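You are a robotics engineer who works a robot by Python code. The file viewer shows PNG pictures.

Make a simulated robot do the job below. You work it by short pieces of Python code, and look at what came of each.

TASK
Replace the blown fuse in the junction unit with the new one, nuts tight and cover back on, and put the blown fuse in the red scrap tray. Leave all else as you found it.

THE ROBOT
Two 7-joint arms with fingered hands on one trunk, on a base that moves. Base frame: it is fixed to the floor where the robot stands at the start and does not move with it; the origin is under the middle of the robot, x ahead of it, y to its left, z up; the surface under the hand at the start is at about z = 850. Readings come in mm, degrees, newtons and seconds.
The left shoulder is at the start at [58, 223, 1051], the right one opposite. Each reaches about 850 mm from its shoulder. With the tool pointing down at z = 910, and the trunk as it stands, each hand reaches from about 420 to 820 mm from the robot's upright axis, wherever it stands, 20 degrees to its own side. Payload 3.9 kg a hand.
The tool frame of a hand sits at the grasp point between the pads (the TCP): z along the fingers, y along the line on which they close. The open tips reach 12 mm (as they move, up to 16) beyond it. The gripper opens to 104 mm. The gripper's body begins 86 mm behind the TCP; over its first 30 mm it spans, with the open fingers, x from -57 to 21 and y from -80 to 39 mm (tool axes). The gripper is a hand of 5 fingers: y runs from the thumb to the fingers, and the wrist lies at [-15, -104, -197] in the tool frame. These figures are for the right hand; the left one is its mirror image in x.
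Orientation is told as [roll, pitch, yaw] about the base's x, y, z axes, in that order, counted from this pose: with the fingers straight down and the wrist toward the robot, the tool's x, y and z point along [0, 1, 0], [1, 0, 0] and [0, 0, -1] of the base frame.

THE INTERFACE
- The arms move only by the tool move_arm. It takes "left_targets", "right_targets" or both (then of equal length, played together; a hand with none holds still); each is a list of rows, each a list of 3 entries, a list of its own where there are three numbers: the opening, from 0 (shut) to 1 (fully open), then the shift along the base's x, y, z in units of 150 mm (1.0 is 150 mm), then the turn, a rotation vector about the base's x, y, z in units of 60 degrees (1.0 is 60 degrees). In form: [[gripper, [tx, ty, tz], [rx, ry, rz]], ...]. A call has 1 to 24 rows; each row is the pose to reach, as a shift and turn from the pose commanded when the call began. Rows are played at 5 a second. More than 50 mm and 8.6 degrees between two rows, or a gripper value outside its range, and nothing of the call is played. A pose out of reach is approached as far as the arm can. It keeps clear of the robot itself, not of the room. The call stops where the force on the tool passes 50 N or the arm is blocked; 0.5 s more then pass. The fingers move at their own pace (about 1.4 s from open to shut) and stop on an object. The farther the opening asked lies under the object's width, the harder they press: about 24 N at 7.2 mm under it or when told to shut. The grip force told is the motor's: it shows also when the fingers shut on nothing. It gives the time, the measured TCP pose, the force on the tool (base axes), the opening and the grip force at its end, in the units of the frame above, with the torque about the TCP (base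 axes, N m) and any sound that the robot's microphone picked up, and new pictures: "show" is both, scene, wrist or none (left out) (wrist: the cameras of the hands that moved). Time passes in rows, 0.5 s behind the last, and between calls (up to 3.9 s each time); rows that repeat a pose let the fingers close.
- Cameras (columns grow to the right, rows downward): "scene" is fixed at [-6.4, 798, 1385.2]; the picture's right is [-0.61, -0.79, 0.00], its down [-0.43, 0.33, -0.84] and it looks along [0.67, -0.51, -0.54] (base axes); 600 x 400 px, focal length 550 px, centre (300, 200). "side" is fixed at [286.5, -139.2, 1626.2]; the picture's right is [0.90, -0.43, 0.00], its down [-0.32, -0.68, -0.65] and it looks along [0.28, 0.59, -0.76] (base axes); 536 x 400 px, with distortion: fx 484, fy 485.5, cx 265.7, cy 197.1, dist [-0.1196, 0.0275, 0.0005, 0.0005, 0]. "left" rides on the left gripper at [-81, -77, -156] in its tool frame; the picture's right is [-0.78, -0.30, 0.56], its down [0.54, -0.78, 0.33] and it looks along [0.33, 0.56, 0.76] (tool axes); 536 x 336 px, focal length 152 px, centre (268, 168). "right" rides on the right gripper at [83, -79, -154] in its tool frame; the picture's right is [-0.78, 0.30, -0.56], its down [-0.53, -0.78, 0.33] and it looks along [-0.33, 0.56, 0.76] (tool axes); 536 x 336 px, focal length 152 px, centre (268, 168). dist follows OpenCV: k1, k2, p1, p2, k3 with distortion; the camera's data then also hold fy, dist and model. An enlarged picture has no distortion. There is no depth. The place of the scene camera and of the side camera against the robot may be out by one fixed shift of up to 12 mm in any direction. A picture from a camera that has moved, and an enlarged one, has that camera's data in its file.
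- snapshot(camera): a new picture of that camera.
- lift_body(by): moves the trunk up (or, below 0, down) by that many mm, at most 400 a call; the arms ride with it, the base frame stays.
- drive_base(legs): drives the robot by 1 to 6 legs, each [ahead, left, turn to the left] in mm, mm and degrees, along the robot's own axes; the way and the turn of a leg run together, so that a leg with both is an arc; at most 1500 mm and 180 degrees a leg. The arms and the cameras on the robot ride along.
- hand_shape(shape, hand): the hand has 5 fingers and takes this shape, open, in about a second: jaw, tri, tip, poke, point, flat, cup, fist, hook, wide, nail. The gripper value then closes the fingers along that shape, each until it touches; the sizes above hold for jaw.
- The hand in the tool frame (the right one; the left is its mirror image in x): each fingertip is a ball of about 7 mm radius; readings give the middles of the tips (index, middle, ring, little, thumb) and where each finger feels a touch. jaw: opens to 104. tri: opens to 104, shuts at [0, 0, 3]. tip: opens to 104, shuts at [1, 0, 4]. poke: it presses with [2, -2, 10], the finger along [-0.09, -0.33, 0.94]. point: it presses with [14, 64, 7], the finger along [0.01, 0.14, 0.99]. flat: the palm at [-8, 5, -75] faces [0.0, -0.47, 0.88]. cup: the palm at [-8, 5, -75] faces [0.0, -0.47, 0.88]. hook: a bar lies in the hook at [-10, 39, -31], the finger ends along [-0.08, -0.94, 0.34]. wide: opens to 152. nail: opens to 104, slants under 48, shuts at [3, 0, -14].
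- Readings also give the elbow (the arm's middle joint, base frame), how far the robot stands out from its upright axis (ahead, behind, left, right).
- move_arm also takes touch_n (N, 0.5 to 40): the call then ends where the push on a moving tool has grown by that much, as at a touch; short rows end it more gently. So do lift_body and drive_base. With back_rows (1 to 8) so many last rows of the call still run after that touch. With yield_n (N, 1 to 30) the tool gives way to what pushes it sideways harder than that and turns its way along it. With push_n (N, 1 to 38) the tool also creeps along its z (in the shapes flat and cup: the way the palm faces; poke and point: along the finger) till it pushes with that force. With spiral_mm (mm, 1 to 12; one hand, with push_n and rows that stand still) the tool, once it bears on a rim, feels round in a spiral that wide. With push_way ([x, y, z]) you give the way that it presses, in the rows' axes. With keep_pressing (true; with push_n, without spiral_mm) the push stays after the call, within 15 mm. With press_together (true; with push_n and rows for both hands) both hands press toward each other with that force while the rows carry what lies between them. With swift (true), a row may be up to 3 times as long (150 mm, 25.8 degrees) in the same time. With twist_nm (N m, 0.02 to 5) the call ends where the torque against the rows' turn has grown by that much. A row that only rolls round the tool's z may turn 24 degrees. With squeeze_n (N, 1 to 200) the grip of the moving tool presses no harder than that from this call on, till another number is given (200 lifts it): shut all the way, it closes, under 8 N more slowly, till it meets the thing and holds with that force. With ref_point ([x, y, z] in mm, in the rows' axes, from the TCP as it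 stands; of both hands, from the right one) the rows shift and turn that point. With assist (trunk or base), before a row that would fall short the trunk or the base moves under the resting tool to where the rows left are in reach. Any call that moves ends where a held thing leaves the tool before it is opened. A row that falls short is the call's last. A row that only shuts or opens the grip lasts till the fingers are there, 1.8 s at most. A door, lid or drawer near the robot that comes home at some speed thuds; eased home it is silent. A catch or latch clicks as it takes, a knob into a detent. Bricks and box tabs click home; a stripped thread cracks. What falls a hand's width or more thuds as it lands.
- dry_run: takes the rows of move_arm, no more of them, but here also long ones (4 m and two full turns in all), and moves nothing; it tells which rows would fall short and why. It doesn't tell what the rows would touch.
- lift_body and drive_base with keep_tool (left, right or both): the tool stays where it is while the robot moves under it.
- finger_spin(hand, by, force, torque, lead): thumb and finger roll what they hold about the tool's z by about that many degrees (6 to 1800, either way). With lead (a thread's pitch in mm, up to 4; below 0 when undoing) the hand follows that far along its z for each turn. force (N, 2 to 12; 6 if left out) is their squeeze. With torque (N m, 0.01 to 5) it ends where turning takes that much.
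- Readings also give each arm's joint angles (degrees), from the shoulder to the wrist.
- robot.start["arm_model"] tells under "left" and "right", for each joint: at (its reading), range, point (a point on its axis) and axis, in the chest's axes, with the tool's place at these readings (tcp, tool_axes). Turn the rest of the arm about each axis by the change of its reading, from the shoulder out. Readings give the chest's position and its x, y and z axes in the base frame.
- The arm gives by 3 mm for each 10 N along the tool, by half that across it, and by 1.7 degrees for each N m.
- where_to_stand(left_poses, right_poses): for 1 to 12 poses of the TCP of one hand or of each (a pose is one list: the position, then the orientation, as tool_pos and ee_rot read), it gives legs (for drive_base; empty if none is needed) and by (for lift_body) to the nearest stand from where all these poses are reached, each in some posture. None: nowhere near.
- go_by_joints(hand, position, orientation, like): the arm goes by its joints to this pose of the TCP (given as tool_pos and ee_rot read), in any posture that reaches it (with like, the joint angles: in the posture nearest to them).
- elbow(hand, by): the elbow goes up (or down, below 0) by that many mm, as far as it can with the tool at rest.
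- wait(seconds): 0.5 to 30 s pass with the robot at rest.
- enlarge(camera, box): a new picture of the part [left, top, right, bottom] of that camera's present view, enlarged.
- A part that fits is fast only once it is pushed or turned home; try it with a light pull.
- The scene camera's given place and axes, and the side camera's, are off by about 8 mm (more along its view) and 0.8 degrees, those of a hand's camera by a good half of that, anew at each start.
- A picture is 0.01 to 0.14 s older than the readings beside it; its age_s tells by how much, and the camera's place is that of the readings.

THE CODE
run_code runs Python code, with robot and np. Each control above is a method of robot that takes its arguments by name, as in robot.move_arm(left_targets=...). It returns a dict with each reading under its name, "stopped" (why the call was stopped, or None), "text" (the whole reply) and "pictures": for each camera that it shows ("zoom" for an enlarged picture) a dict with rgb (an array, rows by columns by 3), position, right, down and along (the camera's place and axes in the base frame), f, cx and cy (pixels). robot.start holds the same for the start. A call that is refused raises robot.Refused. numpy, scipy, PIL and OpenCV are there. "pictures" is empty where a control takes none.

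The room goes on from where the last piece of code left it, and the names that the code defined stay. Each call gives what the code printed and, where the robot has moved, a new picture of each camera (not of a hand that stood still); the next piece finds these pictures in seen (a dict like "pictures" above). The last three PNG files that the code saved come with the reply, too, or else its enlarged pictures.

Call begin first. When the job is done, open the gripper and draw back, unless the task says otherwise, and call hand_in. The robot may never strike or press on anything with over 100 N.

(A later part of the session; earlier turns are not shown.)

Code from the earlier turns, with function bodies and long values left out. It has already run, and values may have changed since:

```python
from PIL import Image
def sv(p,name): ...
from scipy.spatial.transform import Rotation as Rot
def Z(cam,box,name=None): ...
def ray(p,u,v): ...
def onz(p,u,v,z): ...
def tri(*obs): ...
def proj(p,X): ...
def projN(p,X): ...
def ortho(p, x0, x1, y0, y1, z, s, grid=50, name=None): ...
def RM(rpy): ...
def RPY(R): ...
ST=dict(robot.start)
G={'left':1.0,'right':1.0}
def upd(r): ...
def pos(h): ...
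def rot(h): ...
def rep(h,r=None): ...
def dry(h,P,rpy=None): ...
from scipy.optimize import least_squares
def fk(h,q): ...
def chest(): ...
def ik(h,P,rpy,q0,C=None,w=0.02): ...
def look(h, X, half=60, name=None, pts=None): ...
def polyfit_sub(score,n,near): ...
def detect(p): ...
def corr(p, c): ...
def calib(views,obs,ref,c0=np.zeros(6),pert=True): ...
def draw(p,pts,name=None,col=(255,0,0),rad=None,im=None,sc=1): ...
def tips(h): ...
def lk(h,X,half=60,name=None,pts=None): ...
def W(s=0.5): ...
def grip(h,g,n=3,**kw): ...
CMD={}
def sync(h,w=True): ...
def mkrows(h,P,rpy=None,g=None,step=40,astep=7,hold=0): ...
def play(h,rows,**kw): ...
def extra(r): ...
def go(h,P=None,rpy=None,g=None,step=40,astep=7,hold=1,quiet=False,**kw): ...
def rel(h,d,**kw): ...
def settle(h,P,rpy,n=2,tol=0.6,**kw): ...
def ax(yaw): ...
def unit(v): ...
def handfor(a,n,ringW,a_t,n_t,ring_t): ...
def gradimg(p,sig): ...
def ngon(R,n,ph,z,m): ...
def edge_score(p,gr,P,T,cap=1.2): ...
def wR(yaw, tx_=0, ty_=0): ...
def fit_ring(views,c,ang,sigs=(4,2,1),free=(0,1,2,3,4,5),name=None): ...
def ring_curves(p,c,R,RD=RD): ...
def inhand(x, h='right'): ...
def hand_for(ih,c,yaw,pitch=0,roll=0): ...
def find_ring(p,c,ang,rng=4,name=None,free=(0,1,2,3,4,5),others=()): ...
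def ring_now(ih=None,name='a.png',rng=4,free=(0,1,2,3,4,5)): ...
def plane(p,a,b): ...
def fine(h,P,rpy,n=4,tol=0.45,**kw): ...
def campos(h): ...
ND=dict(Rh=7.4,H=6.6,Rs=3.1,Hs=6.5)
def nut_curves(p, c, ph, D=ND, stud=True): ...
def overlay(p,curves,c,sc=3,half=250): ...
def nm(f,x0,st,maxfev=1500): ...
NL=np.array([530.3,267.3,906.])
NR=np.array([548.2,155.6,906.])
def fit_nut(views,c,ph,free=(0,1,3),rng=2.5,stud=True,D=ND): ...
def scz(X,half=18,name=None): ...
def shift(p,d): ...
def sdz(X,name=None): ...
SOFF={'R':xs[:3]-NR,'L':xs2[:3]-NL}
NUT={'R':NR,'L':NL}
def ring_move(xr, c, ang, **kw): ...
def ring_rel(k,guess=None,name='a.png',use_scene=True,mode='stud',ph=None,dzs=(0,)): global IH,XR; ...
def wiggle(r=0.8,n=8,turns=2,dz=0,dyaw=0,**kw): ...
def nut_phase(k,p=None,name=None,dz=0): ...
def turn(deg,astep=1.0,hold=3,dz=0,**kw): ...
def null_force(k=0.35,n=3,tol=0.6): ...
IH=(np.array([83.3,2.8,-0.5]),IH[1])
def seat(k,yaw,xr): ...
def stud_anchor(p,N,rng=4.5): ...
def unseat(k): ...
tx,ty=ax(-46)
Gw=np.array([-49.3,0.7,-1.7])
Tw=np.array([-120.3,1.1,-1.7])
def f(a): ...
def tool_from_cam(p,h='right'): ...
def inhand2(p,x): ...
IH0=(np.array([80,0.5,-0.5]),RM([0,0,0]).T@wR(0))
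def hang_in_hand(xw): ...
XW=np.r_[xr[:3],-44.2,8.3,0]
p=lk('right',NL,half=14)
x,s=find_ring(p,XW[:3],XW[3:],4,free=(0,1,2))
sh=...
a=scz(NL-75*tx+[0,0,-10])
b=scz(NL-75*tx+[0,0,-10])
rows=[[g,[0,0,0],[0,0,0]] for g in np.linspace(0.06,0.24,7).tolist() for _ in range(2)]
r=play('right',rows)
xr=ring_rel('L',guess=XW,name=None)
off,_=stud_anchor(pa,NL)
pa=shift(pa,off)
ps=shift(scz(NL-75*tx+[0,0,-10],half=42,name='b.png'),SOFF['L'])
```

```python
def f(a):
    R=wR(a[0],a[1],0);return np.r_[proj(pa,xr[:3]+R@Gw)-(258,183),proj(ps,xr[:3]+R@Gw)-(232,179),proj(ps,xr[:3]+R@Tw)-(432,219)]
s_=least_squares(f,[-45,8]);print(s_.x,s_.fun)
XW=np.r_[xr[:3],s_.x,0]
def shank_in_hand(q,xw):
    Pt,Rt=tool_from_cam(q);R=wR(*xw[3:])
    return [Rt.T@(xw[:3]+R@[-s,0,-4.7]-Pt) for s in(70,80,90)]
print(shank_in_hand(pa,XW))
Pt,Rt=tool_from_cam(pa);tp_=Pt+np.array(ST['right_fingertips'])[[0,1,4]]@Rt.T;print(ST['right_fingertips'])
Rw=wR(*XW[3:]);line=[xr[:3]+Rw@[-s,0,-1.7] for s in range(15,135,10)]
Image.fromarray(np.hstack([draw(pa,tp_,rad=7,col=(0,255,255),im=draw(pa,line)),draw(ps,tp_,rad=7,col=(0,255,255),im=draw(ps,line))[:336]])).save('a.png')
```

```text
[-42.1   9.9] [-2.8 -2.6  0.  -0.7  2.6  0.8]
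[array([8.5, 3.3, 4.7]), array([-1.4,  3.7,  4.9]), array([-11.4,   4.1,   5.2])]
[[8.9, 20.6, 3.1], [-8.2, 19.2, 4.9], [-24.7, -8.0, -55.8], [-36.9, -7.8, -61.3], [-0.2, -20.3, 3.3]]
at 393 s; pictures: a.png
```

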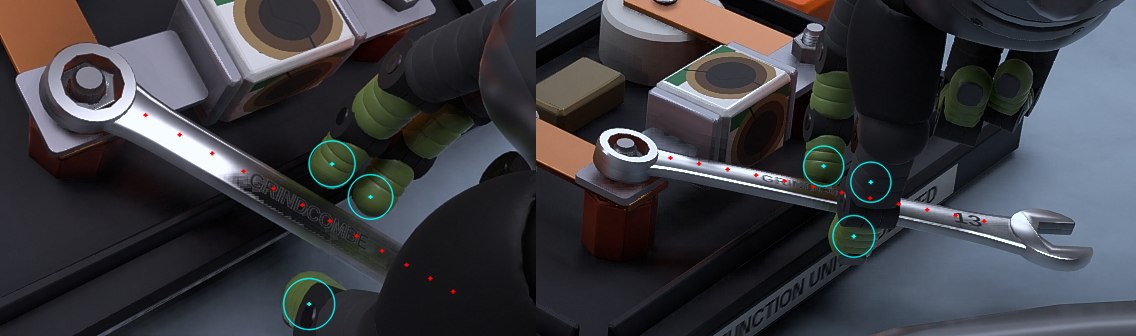

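```python
P0,Rc=CMD['right']
go('right',P0+Rc@[0,3.3,0],Rot.from_euler('z',2,degrees=True).as_matrix()@Rc,hold=3,g=0.17,quiet=True);W();rep('right')
p=lk('right',NL,half=14);off,_=stud_anchor(p,NL);sh=shank_in_hand(shift(p,off),XW);print(sh)
if 4.2<sh[1][2]<6.2:
    grip('right',0.0,n=5,squeeze_n=5);print(ST['right_fingertips'])
    xr=ring_rel('L',guess=XW)
scz(NL-75*tx+[0,0,-10],name='b.png');
```

```text
right t 394.9 pos [477.5 208.9 898.6] rot [8.3, 0.2, -42.4] F [0.1, 1.0, 0.0] M [0.02, 0.02, 0.01] w 19.0 gf 0.0 stop: None
[array([8.8, 0.3, 5.2]), array([-1.2,  0.4,  5.5]), array([-11.2,   0.4,   5.8])]
right t 396.4 pos [477.5 208.8 898.8] rot [8.3, 0.2, -42.4] F [-0.9, -0.9, 0.2] M [0.01, 0.04, -0.02] w 8.8 gf 5.4 stop: None
   > left_mean force: [0.05, -0.18, -0.09]
   > right_mean force: [-0.05, -0.26, 0.32]
   > right_touch: [[8.9, 5.2, 3.7], [-7.3, 5.5, 6.2], -, -, [-0.5, -7.4, 5.8]]
[[9.5, 10.8, 3.3], [-8.5, 11.6, 3.9], [-25.1, -7.2, -61.2], [-36.3, -8.4, -66.6], [0.2, -13.1, 3.7]]
ring-nut [-1.21 -1.05  5.97] yaw,pitch,roll [-41.12  12.68  -1.45] sc 2.61 1.29 off [-0.55 -0.91] ih [77.27 -0.48 -2.04]
at 396 s; pictures: scene, right, side, a.png, b.png
```

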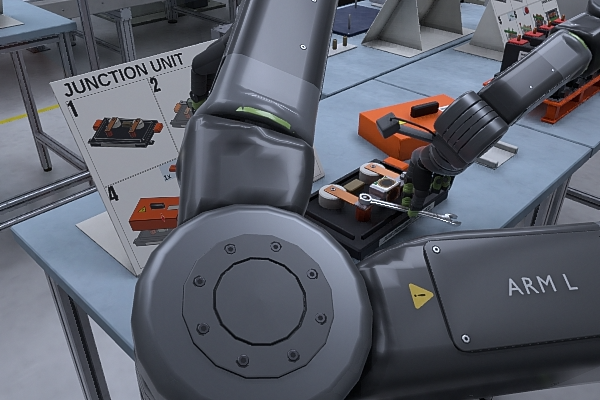

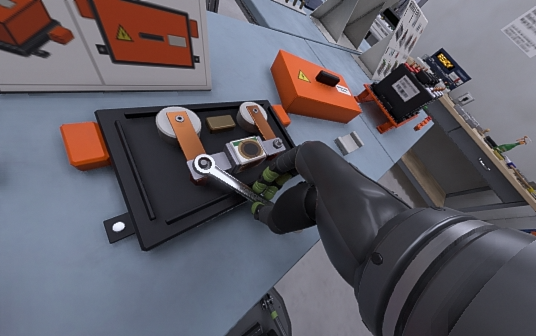

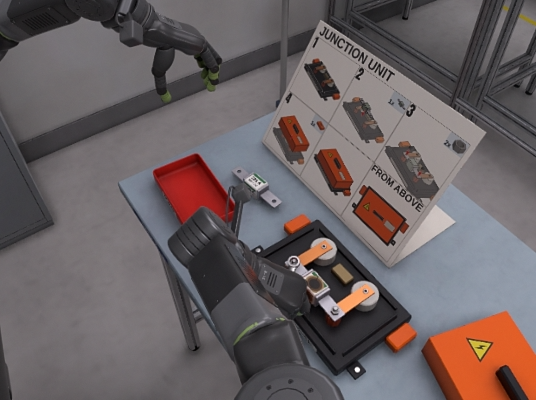

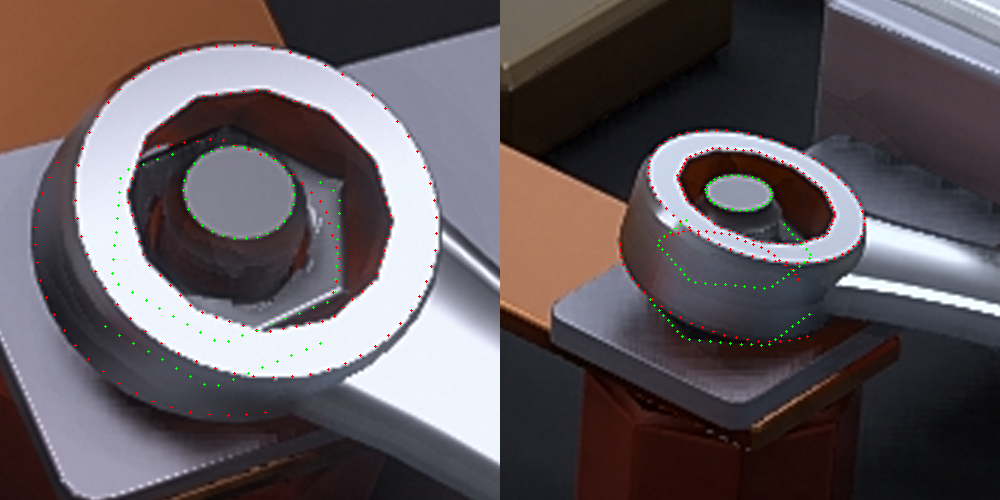

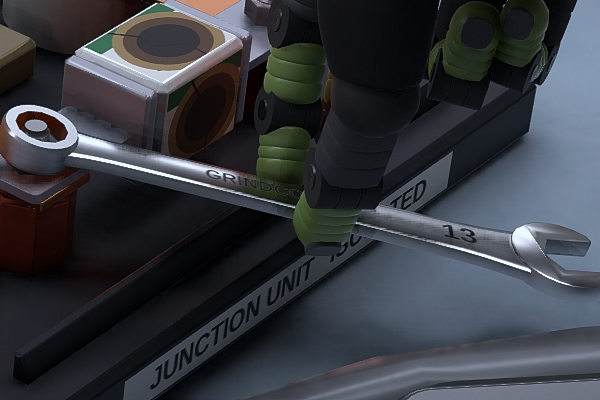

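```python
rows=[[g,[0,0,0],[0,0,0]] for g in (0.12,0.12,0.16,0.16,0.2,0.2,0.2)]
r=play('right',rows);rep('right');extra(r)
xr=ring_rel('L',guess=xr,name=None)
pa=lk('right',NL-45*tx+[0,0,-5],half=45,name='a.png');off,_=stud_anchor(pa,NL);pa=shift(pa,off);print(off)
ps=shift(scz(NL-75*tx+[0,0,-10],half=42,name='b.png'),SOFF['L'])
```

```text
right t 398.6 pos [477.5 209.  898.6] rot [8.3, 0.2, -42.4] F [0.9, 0.1, 0.1] M [0.0, -0.03, -0.01] w 19.7 gf 0.0 stop: None
   > left_mean force: [-0.05, 0.06, 0.03]
   > right_mean force: [-0.01, -0.25, 0.16]
ring-nut [-1.09 -1.05  5.94] yaw,pitch,roll [-39.69  11.74  -1.27] sc 2.63 1.30 off [-0.63 -0.88] ih [77.21 -0.34 -2.21]
[-0.6 -0.9  0. ]
at 399 s; pictures: scene, right, side, a.png, b.png
```

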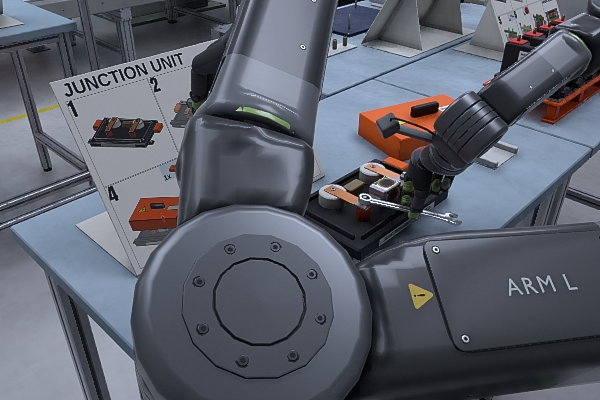

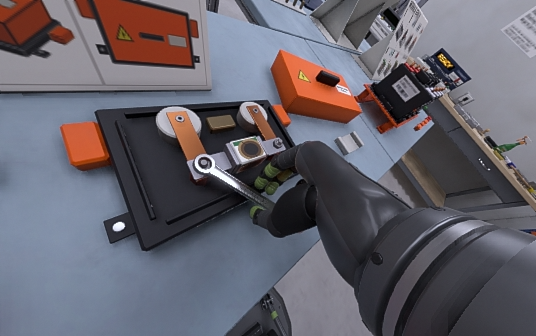

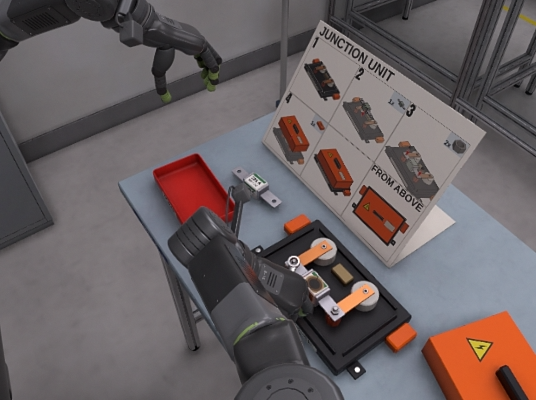

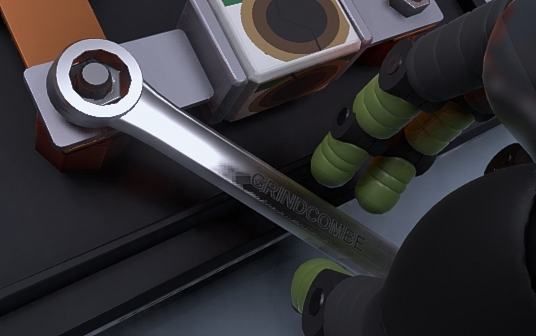

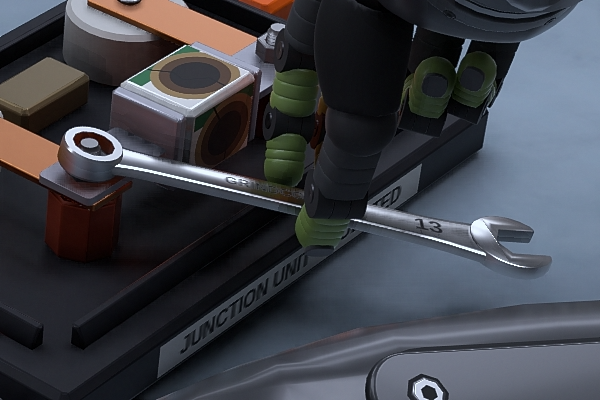

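```python
def cam_fix(k='L'):
    # camera position offset from both stud tops (orientation taken as read)
    A=np.zeros((3,3));b=np.zeros(3)
    for N in(NL,NR):
        p=lk('right',N+[0,0,6],half=14);off,s=stud_anchor(p,N);X=N+[0,0,ND['Hs']]
        d=unit(X+off-p['position']);M=np.eye(3)-np.outer(d,d);w_=1/np.linalg.norm(X-p['position'])**2
        A+=M*w_;b+=w_*M@off
    return np.linalg.solve(A,b)
def f(a):
    R=wR(a[0],a[1],0);return np.r_[proj(pa,xr[:3]+R@Gw)-(259,181),proj(ps,xr[:3]+R@Gw)-(231,181),proj(ps,xr[:3]+R@Tw)-(429,226)]
s_=least_squares(f,[-45,8]);print(s_.x,s_.fun)
XW=np.r_[xr[:3],s_.x,0];print(shank_in_hand(pa,XW))
o3=cam_fix();print(o3,off)
p=lk('right',NL,half=14);print(shank_in_hand(shift(p,o3),XW))
```

```text
[-41.2  12.1] [-2.7 -1.8  0.3 -0.8  1.5  0.4]
[array([8.9, 1.5, 7.3]), array([-1. ,  1.7,  7.9]), array([-11. ,   1.9,   8.6])]
[-0.6 -0.9  0. ] [-0.6 -0.9  0. ]
[array([8.9, 1.5, 7.2]), array([-1. ,  1.7,  7.9]), array([-11. ,   1.9,   8.6])]
at 399 s; pictures: 668_zoom.png, 670_zoom.png, 672_zoom.png
```

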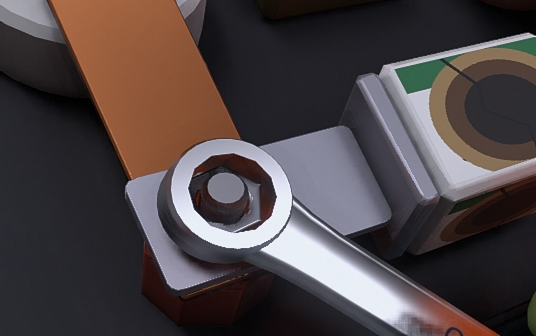

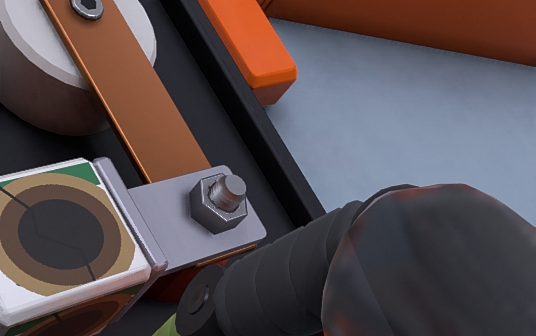

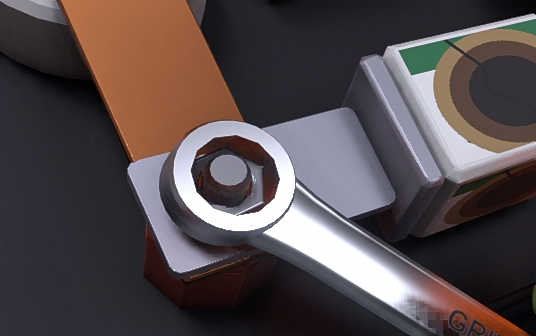

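```python
P0,Rc=CMD['right']
Rn=wR(XW[3],XW[4],0)@IH0[1].T;print(RPY(Rn),RPY(Rc))
Rn=Rot.from_matrix(Rn@rot('right').T).as_matrix()@Rc
go('right',P0+Rc@[0,1.2,2.7],Rn,hold=3,quiet=True);W()
for i in range(6):
    o3=cam_fix();p=lk('right',NL,half=14);sh=shank_in_hand(shift(p,o3),XW);print(o3,sh)
    e=sh[1][2]-4.35
    if abs(e)<0.4:break
    rel('right',rot('right')@[0,0,0.7*e],hold=3,quiet=True);W()
if abs(e)<0.5:
    grip('right',0.0,n=6,squeeze_n=3);print(ST['right_fingertips'])
    xr=ring_rel('L',guess=XW)
scz(NL-75*tx+[0,0,-10],name='b.png');
```

```text
[ 12.1   0.  -41.2] [  8.3   0.  -42.2]
[-1.4 -1.3 -0.5] [array([8.4, 0.5, 4.4]), array([-1.6,  0.5,  4.4]), array([-11.6,   0.5,   4.5])]
right t 402.0 pos [478.1 208.1 895. ] rot [12.0, -0.3, -41.2] F [-0.9, 0.1, -0.1] M [0.0, -0.02, -0.02] w 7.7 gf 3.5 stop: None
   > left_mean force: [-0.1, -0.15, -0.18]
   > right_mean force: [0.12, 0.11, 0.08]
   > right_touch: [[9.0, 4.9, 4.7], [-9.1, 5.0, 4.4], -, -, [0.4, -7.3, 2.9]]
[[8.8, 10.9, 4.0], [-8.7, 11.2, 4.2], [-25.2, -7.2, -59.8], [-36.2, -7.2, -65.9], [0.2, -14.5, 3.4]]
ring-nut [-1.39 -1.17  6.25] yaw,pitch,roll [-41.01  13.62  -1.71] sc 2.62 1.37 off [-1.65 -1.17] ih [77.1  -0.37 -1.25]
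at 402 s; pictures: scene, right, side, a.png, b.png
```

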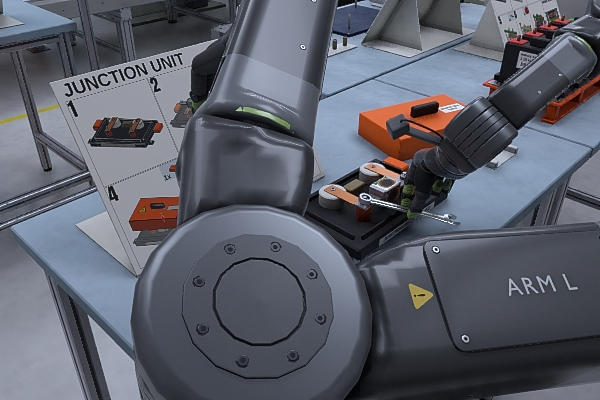

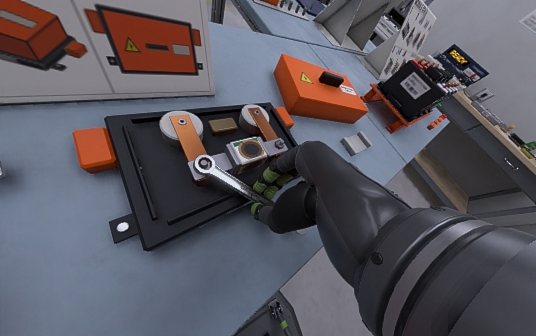

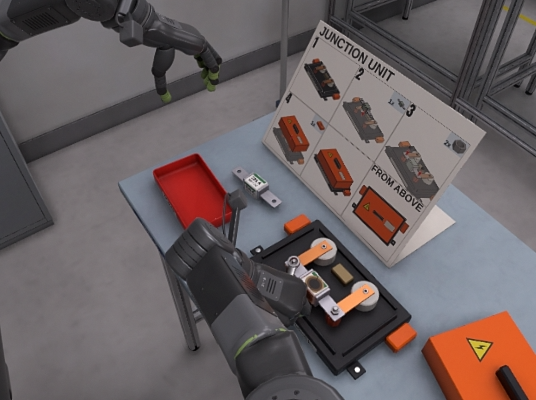

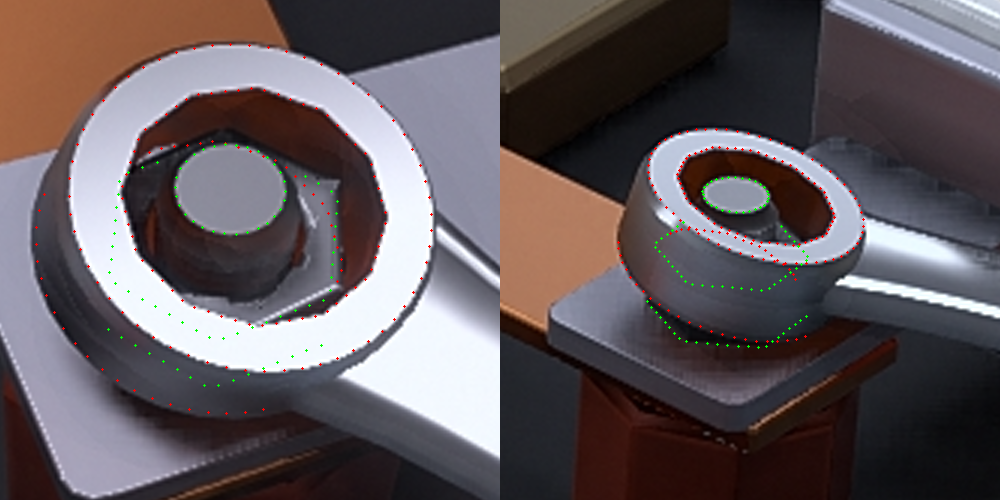

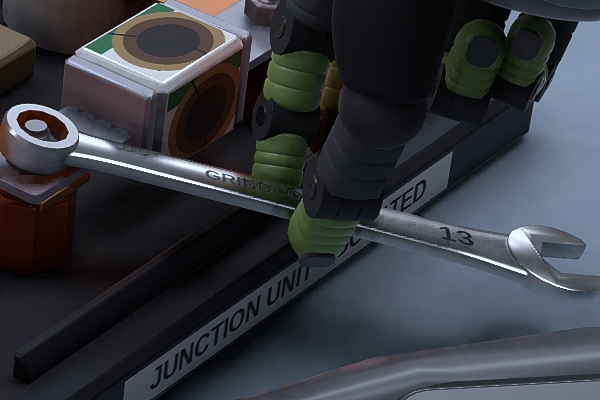

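```python
def touches(h='right',n=4,idx=(0,1,4)):
    T=[];F=[]
    for i in range(n):
        r=W(0.5);t=r.get(h+'_touch') or [None]*5
        T.append([t[j] if t[j] is not None else [np.nan]*3 for j in idx]);F.append(r[h+'_mean force'])
    print('touch',np.nanmean(T,0).round(1).tolist(),'F',np.mean(F,0),'w',ST[h+'_grip_width'],'gf',ST[h+'_grasp_force'])
import warnings;warnings.filterwarnings('ignore')
touches()
r=play('right',[[0,[0,0,0],[0,0,0]]]*3,squeeze_n=6);touches()
xr=ring_rel('L',guess=xr)
scz(NL-75*tx+[0,0,-10],name='b.png');
```

```text
touch [[9.2, 5.4, 3.6], [-9.0, 5.0, 4.4], [0.4, -8.2, 2.6]] F [0.2 0.1 0.3] w 7.7 gf 2.5
touch [[8.4, 5.4, 4.0], [-9.3, 5.9, 4.2], [-0.9, -8.3, 3.0]] F [0.6 0.4 0. ] w 7.7 gf 6.1
ring-nut [-1.4  -1.2   6.26] yaw,pitch,roll [-38.82  13.5   -1.82] sc 2.63 1.39 off [-1.63 -1.18] ih [77.05 -0.41 -1.38]
at 407 s; pictures: scene, side, a.png, b.png
```

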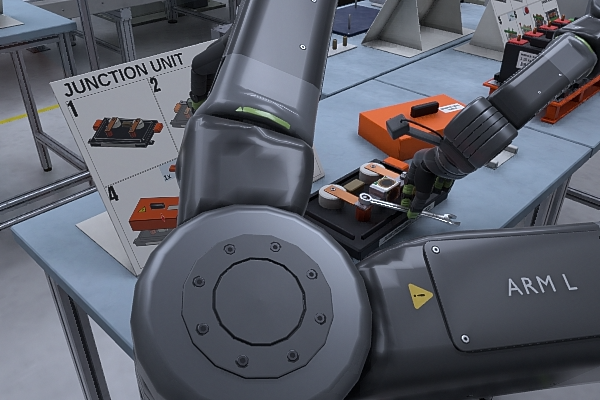

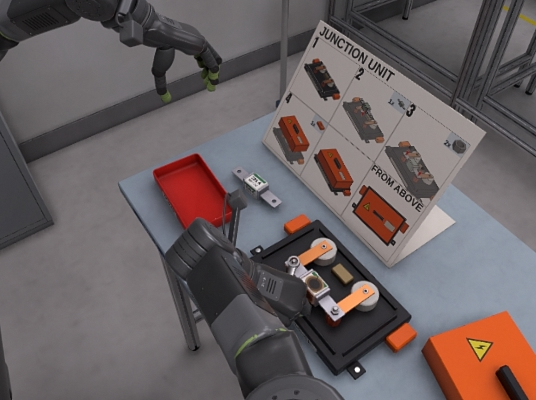

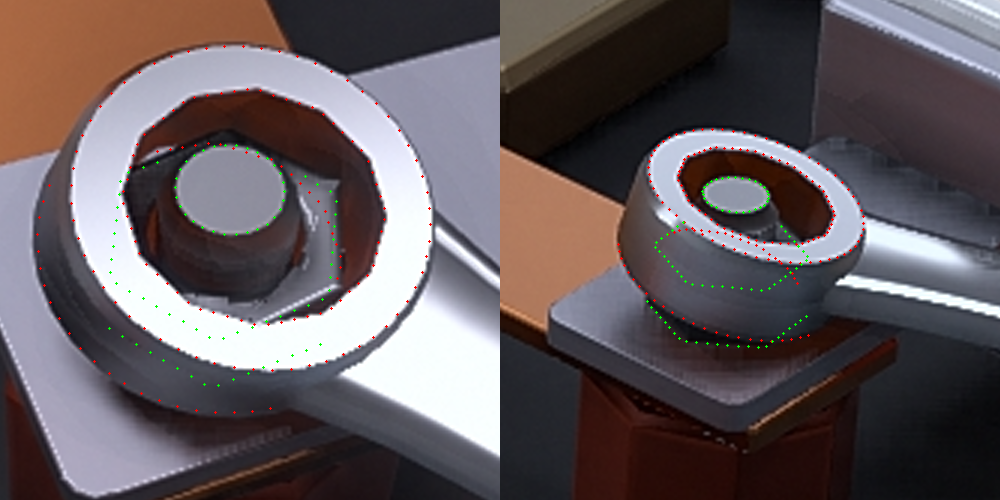

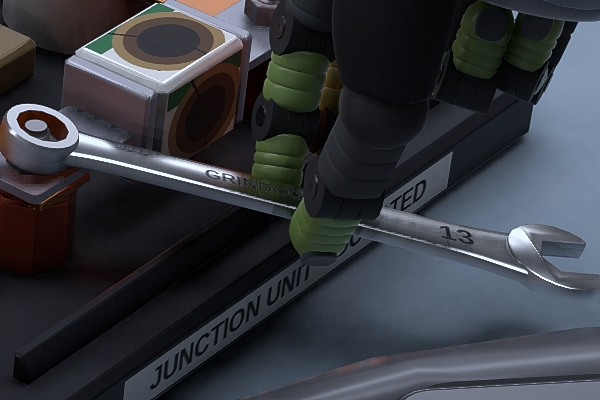

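```python
r=play('right',[[0,[0,0,0],[0,0,0]]]*3,squeeze_n=9);touches(n=3)
ARM=IH[0].copy()
ring_move(xr,xr[:3]+[0.3,0.3,3],[xr[3],xr[4]-3,xr[5]],step=1.0,astep=0.6,touch_n=3)
touches(n=2)
xr=ring_rel('L',dzs=(0,-3))
scz(NL-75*tx+[0,0,-10],name='b.png');
```

```text
touch [[9.3, 6.0, 4.5], [-7.8, 5.9, 3.5], [-0.4, -8.3, 2.6]] F [ 0.4 -0.3 -0.1] w 7.2 gf 9.2
right t 411.2 pos [477.8 205.9 902.3] rot [9.3, -0.3, -41.5] F [1.2, 1.4, -1.0] M [-0.02, 0.0, -0.04] w 7.1 gf 9.1 stop: None
   > left_mean force: [0.23, 0.13, 0.02]
   > right_mean force: [0.3, 0.34, -0.99]
   > right_touch: [[9.0, 5.0, 5.1], [-8.4, 6.2, 3.0], -, -, [0.2, -7.1, 2.8]]
touch [[9.4, 5.0, 4.8], [-8.8, 6.0, 4.3], [-0.2, -7.6, 3.0]] F [ 0.8  0.4 -0.6] w 6.6 gf 8.9
ring-nut [-0.63 -0.94  6.22] yaw,pitch,roll [-40.96   8.46   1.52] sc 2.35 1.32 off [-2.04 -0.5 ] ih [78.61 -2.42  2.61]
at 413 s; pictures: scene, right, side, a.png, b.png
```

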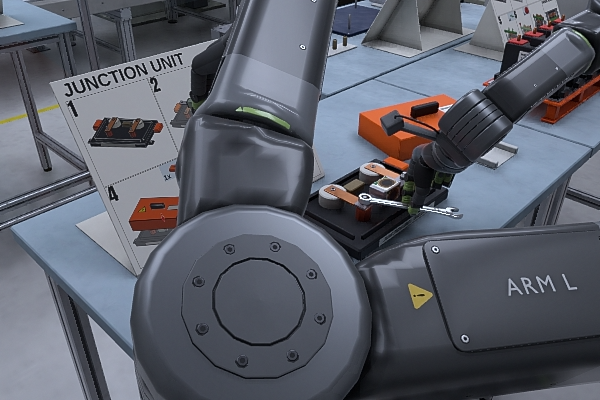

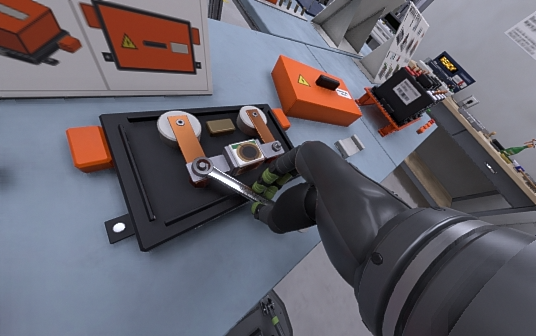

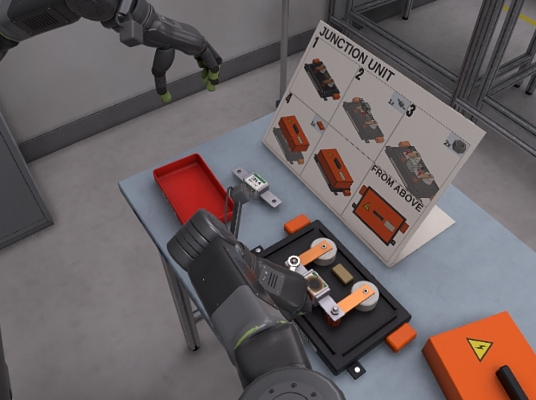

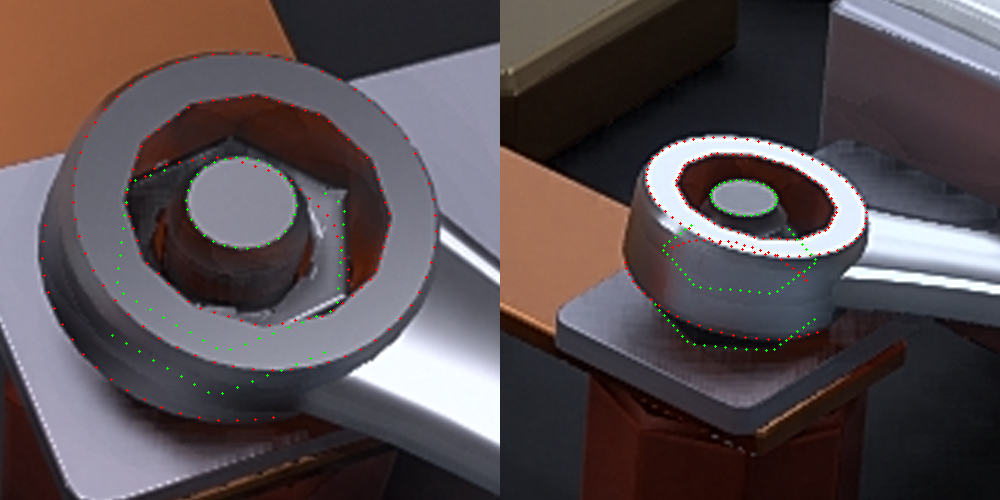

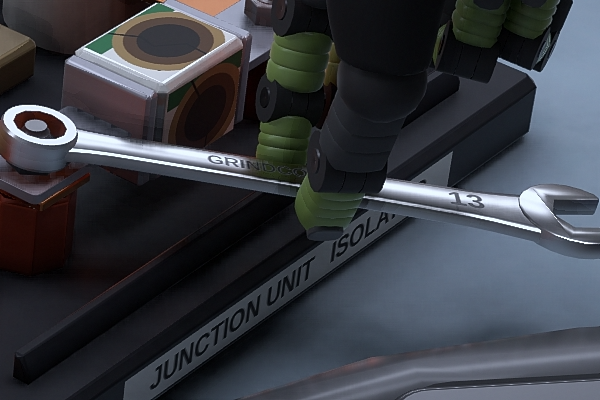

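```python
def dither(r=0.8,n=16,d=(0,0,0),pitch=0,dyaw=0.6,**kw):
    # circle of radius r while shifting by d and tipping ring-up by pitch degrees about the TCP
    P0,Rc=CMD['right'];ay=Rc[:,1];rows=[]
    for i in range(1,n+1):
        a=2*np.pi*i/6.0;k=min(1,i/(n*.6));rr=r*min(1,i/2,(n-i)/2)
        rv=ay*pitch*k+np.array([0,0,dyaw*np.sin(2*np.pi*i/4.3)*(i<n)])*0
        rows.append([G['right'],((np.array(d)*k+[rr*np.cos(a),rr*np.sin(a),0])/150).tolist(),(rv/60).tolist()])
    r_=play('right',rows+[rows[-1]]*2,**kw);print('F',r_.get('right_mean force'),r_['stopped'],r_.get('right_touch'));W()
    return r_
Rc=CMD['right'][1];print(Rot.from_rotvec(Rc[:,1]*np.radians(3)).as_matrix()@Rc@[80,0,0]-Rc@[80,0,0])
dither(0.9,18,d=Rc@[0.5,0,0],pitch=3)
xr=ring_rel('L',dzs=(0,-4,-7))
```

```text
[-0.5 -0.6  4.1]
F [-0.18, -0.08, -0.52] None [[9.1, 5.1, 3.1], [-8.9, 6.3, 3.2], None, None, [0.0, -8.1, 2.9]]
ring-nut [-3.5   0.26 13.53] yaw,pitch,roll [-38.35  13.94   0.01] sc 2.58 1.07 off [-0.55 -1.49] ih [76.43 -1.88 -2.39]
at 417 s; pictures: scene, side, a.png
```

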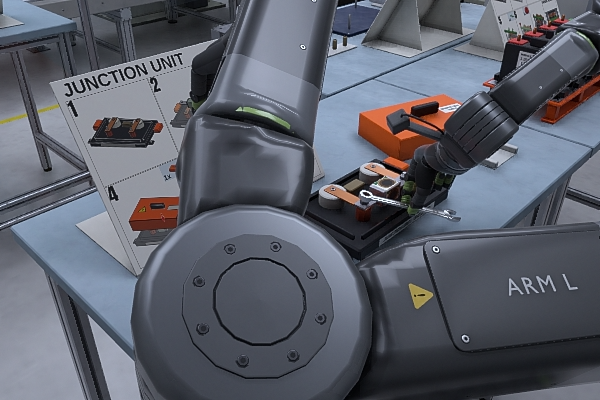

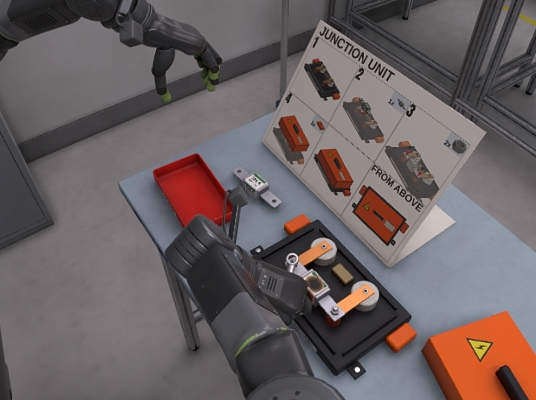

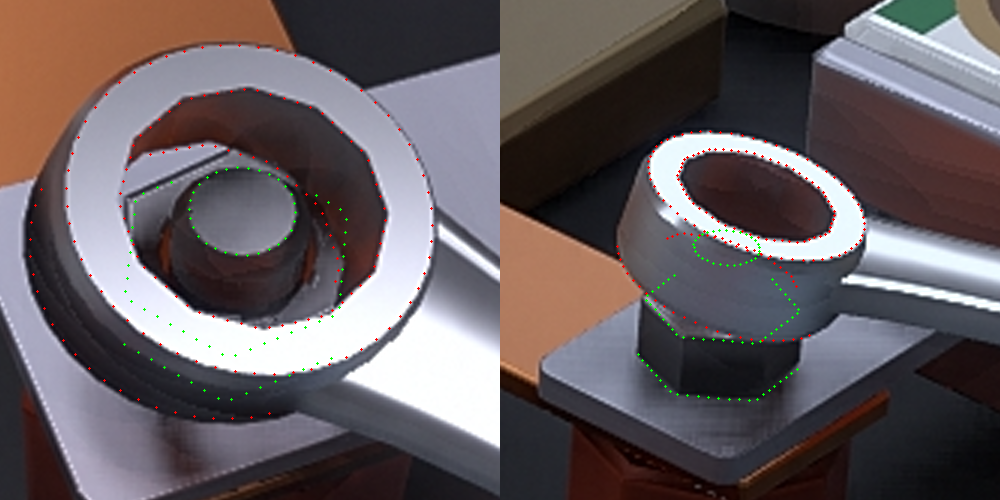

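```python
rel('right',[1.5,0,8],step=2,touch_n=3,quiet=True)
rel('right',[0,0,25],step=5,hold=1,quiet=True);W()
x,p=ring_now(IH,rng=4,name=None);IH=inhand2(p,x);print(IH[0])
P,R=hand_for(IH,[535,200,945],-25);go('right',P,R,step=12,astep=3,quiet=True)
P,R=hand_for(IH,[543.9,-54.7,930],8.8);go('right',P,R,step=15,astep=3,quiet=True)
go('right',P-[0,0,48],R,step=8,hold=2);W()
x,p=ring_now(IH,rng=4);IH=inhand2(p,x);print(IH[0])
Z('scene',[462,120,542,173],'b.png');
```

```text
ring [527.5 267.6 952.1 -37.5  12.8  -0.9] score 1.24 in hand [78.1 -2.1 -0.8]
[78.3 -3.4 -1.6]
right t 428.4 pos [ 554.9 -133.2  881.7] rot [-0.6, 0.2, 4.6] F [-0.6, 1.1, -0.8] M [-0.03, -0.01, 0.01] w 8.9 gf 9.0 stop: None
   > left_mean force: [0.16, -0.09, -0.07]
   > right_mean force: [0.43, 0.25, -0.79]
   > right_touch: [[8.7, 4.5, 4.0], [-8.8, 5.8, 3.1], -, -, [-0.1, -8.3, 3.0]]
ring [542.6 -55.  884.1   9.1   0.8   1.4] score 0.65 in hand [78.9 -6.  -2.9]
[77.8 -4.8 -3.6]
at 429 s; pictures: scene, right, side, a.png, b.png
```

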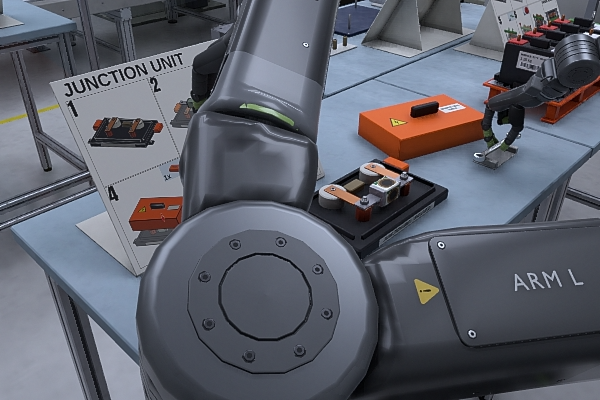

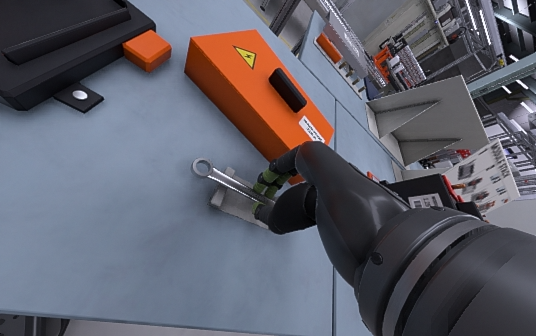

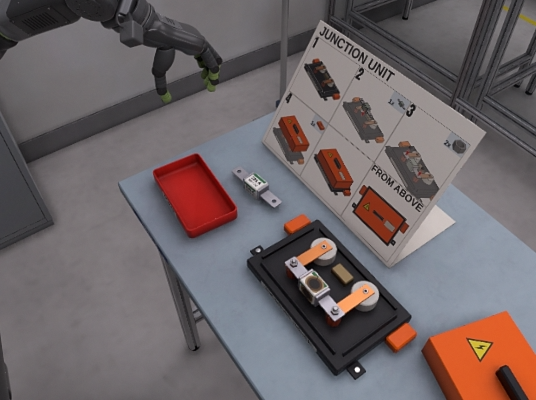

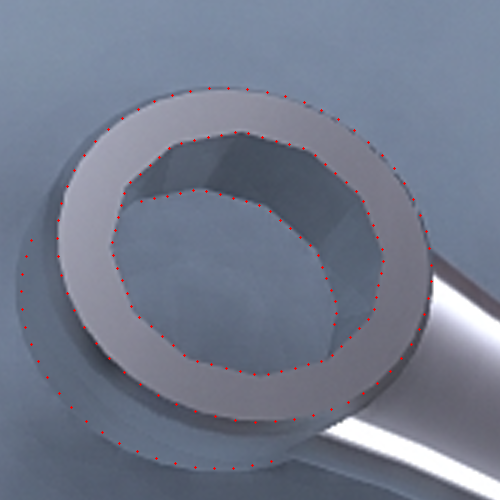

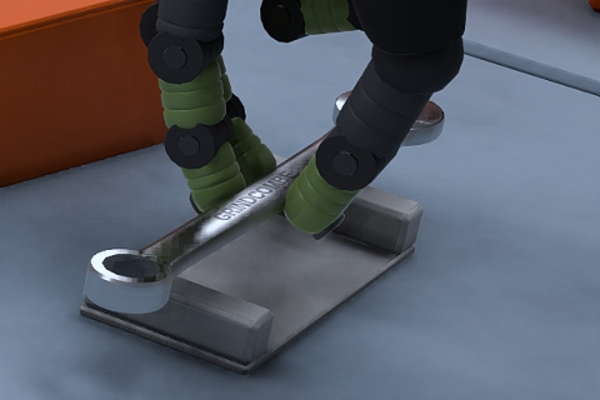

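```python
rel('right',[1,0.3,-8],step=2,hold=1,quiet=True)
r=rel('right',[0,0,-6],step=0.7,touch_n=1.5,hold=1);W();rep('right')
WR_DOWN=(pos('right'),ST['right_ee_rot']);REF_GRIP=Z('scene',[470,130,530,170],'a.png')
rows=[[g,[0,0,0],[0,0,0]] for g in (0.13,0.13,0.2,0.2,0.27,0.27,0.27)]
r=play('right',rows);rep('right')
REF_OPEN=Z('scene',[470,130,530,170],'b.png')
rel('right',[0,0,50],step=10,hold=1);Z('scene',[462,120,542,173],'c.png');
```

```text
right t 432.1 pos [ 554.8 -132.   872.6] rot [-0.6, 0.2, 4.6] F [-0.2, -0.1, -0.3] M [-0.04, -0.02, 0.01] w 7.7 gf 8.7 stop: stopped in row 6 (right hand): the force on the tool changed by as much as was asked; the commanded pose now lies on the row's line, as far along as the tool got
   > right_touch: [[9.6, 3.8, 4.3], [-7.7, 5.0, 3.7], -, -, [0.1, -7.7, 2.9]]
   > stopped in row 6 (right hand): the force on the tool changed by as much as was asked; the commanded pose now lies on the row's line, as far along as the tool got
right t 432.6 pos [ 554.8 -132.1  872.6] rot [-0.6, 0.2, 4.6] F [-0.6, -0.1, 0.3] M [0.01, -0.01, -0.01] w 7.7 gf 8.6 stop: None
right t 439.8 pos [ 556.3 -133.3  871.7] rot [-0.6, 0.2, 4.6] F [-0.6, 0.2, 0.3] M [0.0, 0.0, 0.0] w 24.1 gf 0.0 stop: None
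right t 441.4 pos [ 555.8 -132.3  921.6] rot [-0.7, 0.2, 5.2] F [-0.1, 0.6, 0.6] M [0.02, 0.01, 0.02] w 24.1 gf 0.1 stop: None
at 441 s; pictures: scene, right, side, a.png, b.png, c.png
```

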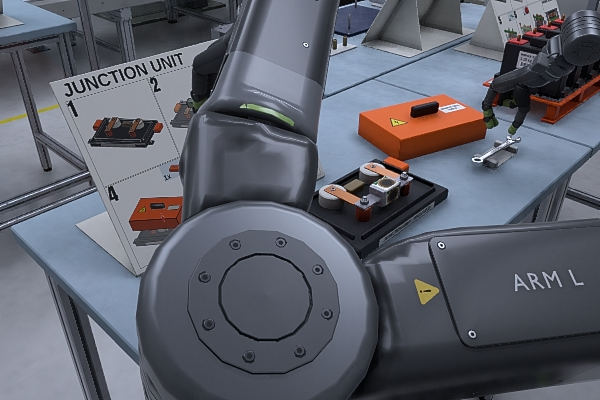

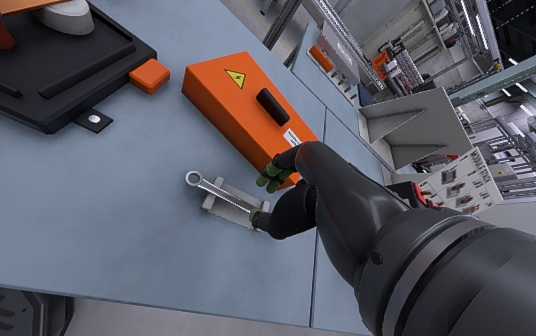

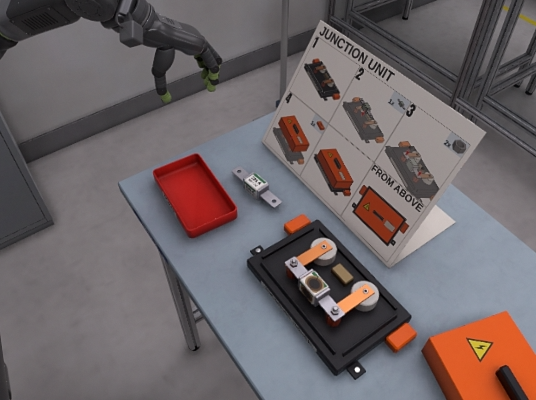

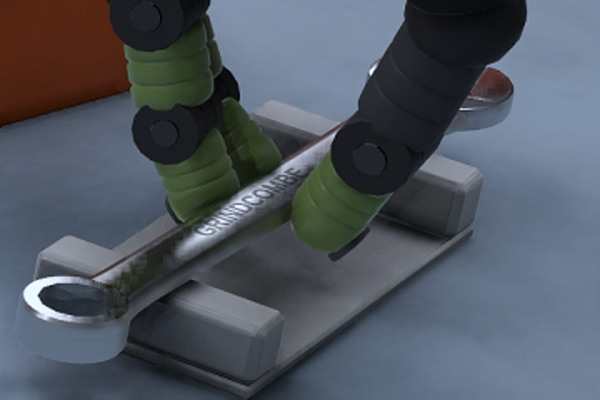

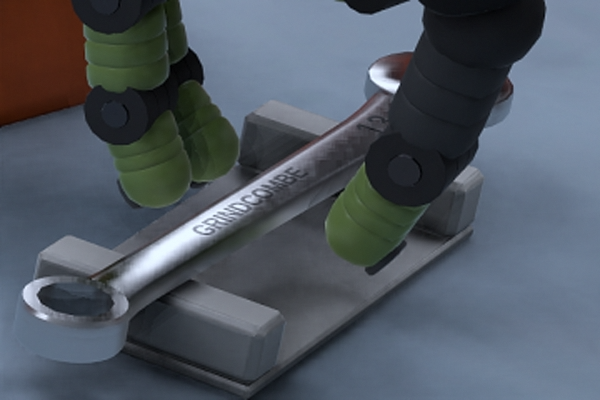

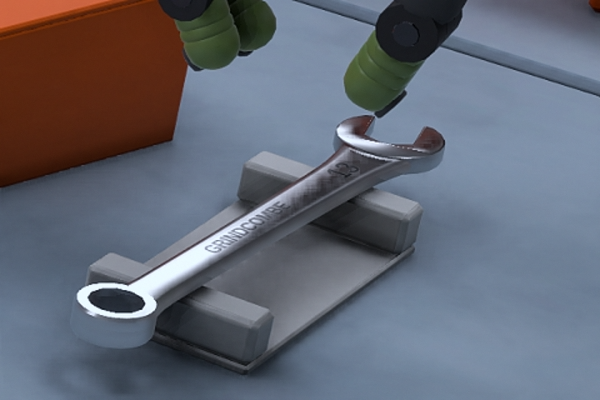

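```python
go('right',[548,60,990],[0,0,11],step=30,quiet=True)
r=upd(robot.hand_shape(shape='tip',hand='right'));G['right']=1.0
grip('right',0.23,n=2,squeeze_n=6)
go('right',[548.2,155.6,960],[0,0,11],step=25,quiet=True)
sync('right')
go('right',[548.2,155.6,925],[0,0,11],step=8,hold=2);W()
print(ST['right_fingertips'])
def nut_in_hand(k,name=None,c=None):
    N=NUT[k];p=lk('right',N+[0,0,3],half=16);off,s=stud_anchor(p,N);q=shift(p,off)
    Pt,Rt=tool_from_cam(q);v=Rt.T@(N-Pt);print('nut top in hand',v,'off',off[:2],'sc %.2f'%s)
    if name: draw(q,Pt+np.array(ST['right_fingertips'])[[0,4]]@Rt.T,name,rad=7,col=(0,255,255),im=draw(q,[N+[0,0,ND['Hs']]],rad=3,sc=2),sc=2)
    return v
v=nut_in_hand('R','a.png');scz(NR+[0,0,8],name='b.png');
```

```text
right t 446.9 pos [549.8  59.7 987.9] rot [-0.1, -0.2, 11.6] F [-0.8, 0.0, -0.3] M [0.02, 0.02, -0.01] w 20.1 gf 0.0 stop: None
   > left_mean force: [0.02, 0.07, 0.15]
   > right_mean force: [0.14, -0.05, -0.04]
right t 450.3 pos [547.9 155.4 923.8] rot [-0.1, -0.2, 11.0] F [0.5, 0.0, -0.1] M [0.02, 0.01, -0.01] w 20.0 gf 0.0 stop: None
   > left_mean force: [0.21, -0.12, 0.4]
   > right_mean force: [-0.09, -0.16, 0.16]
[[1.1, 17.5, 3.0], [-8.4, -4.3, -47.7], [-24.4, -7.7, -55.1], [-36.1, -8.4, -62.2], [0.3, -20.2, 3.4]]
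nut top in hand [ 1.1 -0.1 18.3] off [-0.  0.] sc 0.63
at 451 s; pictures: scene, right, side, a.png, b.png
```

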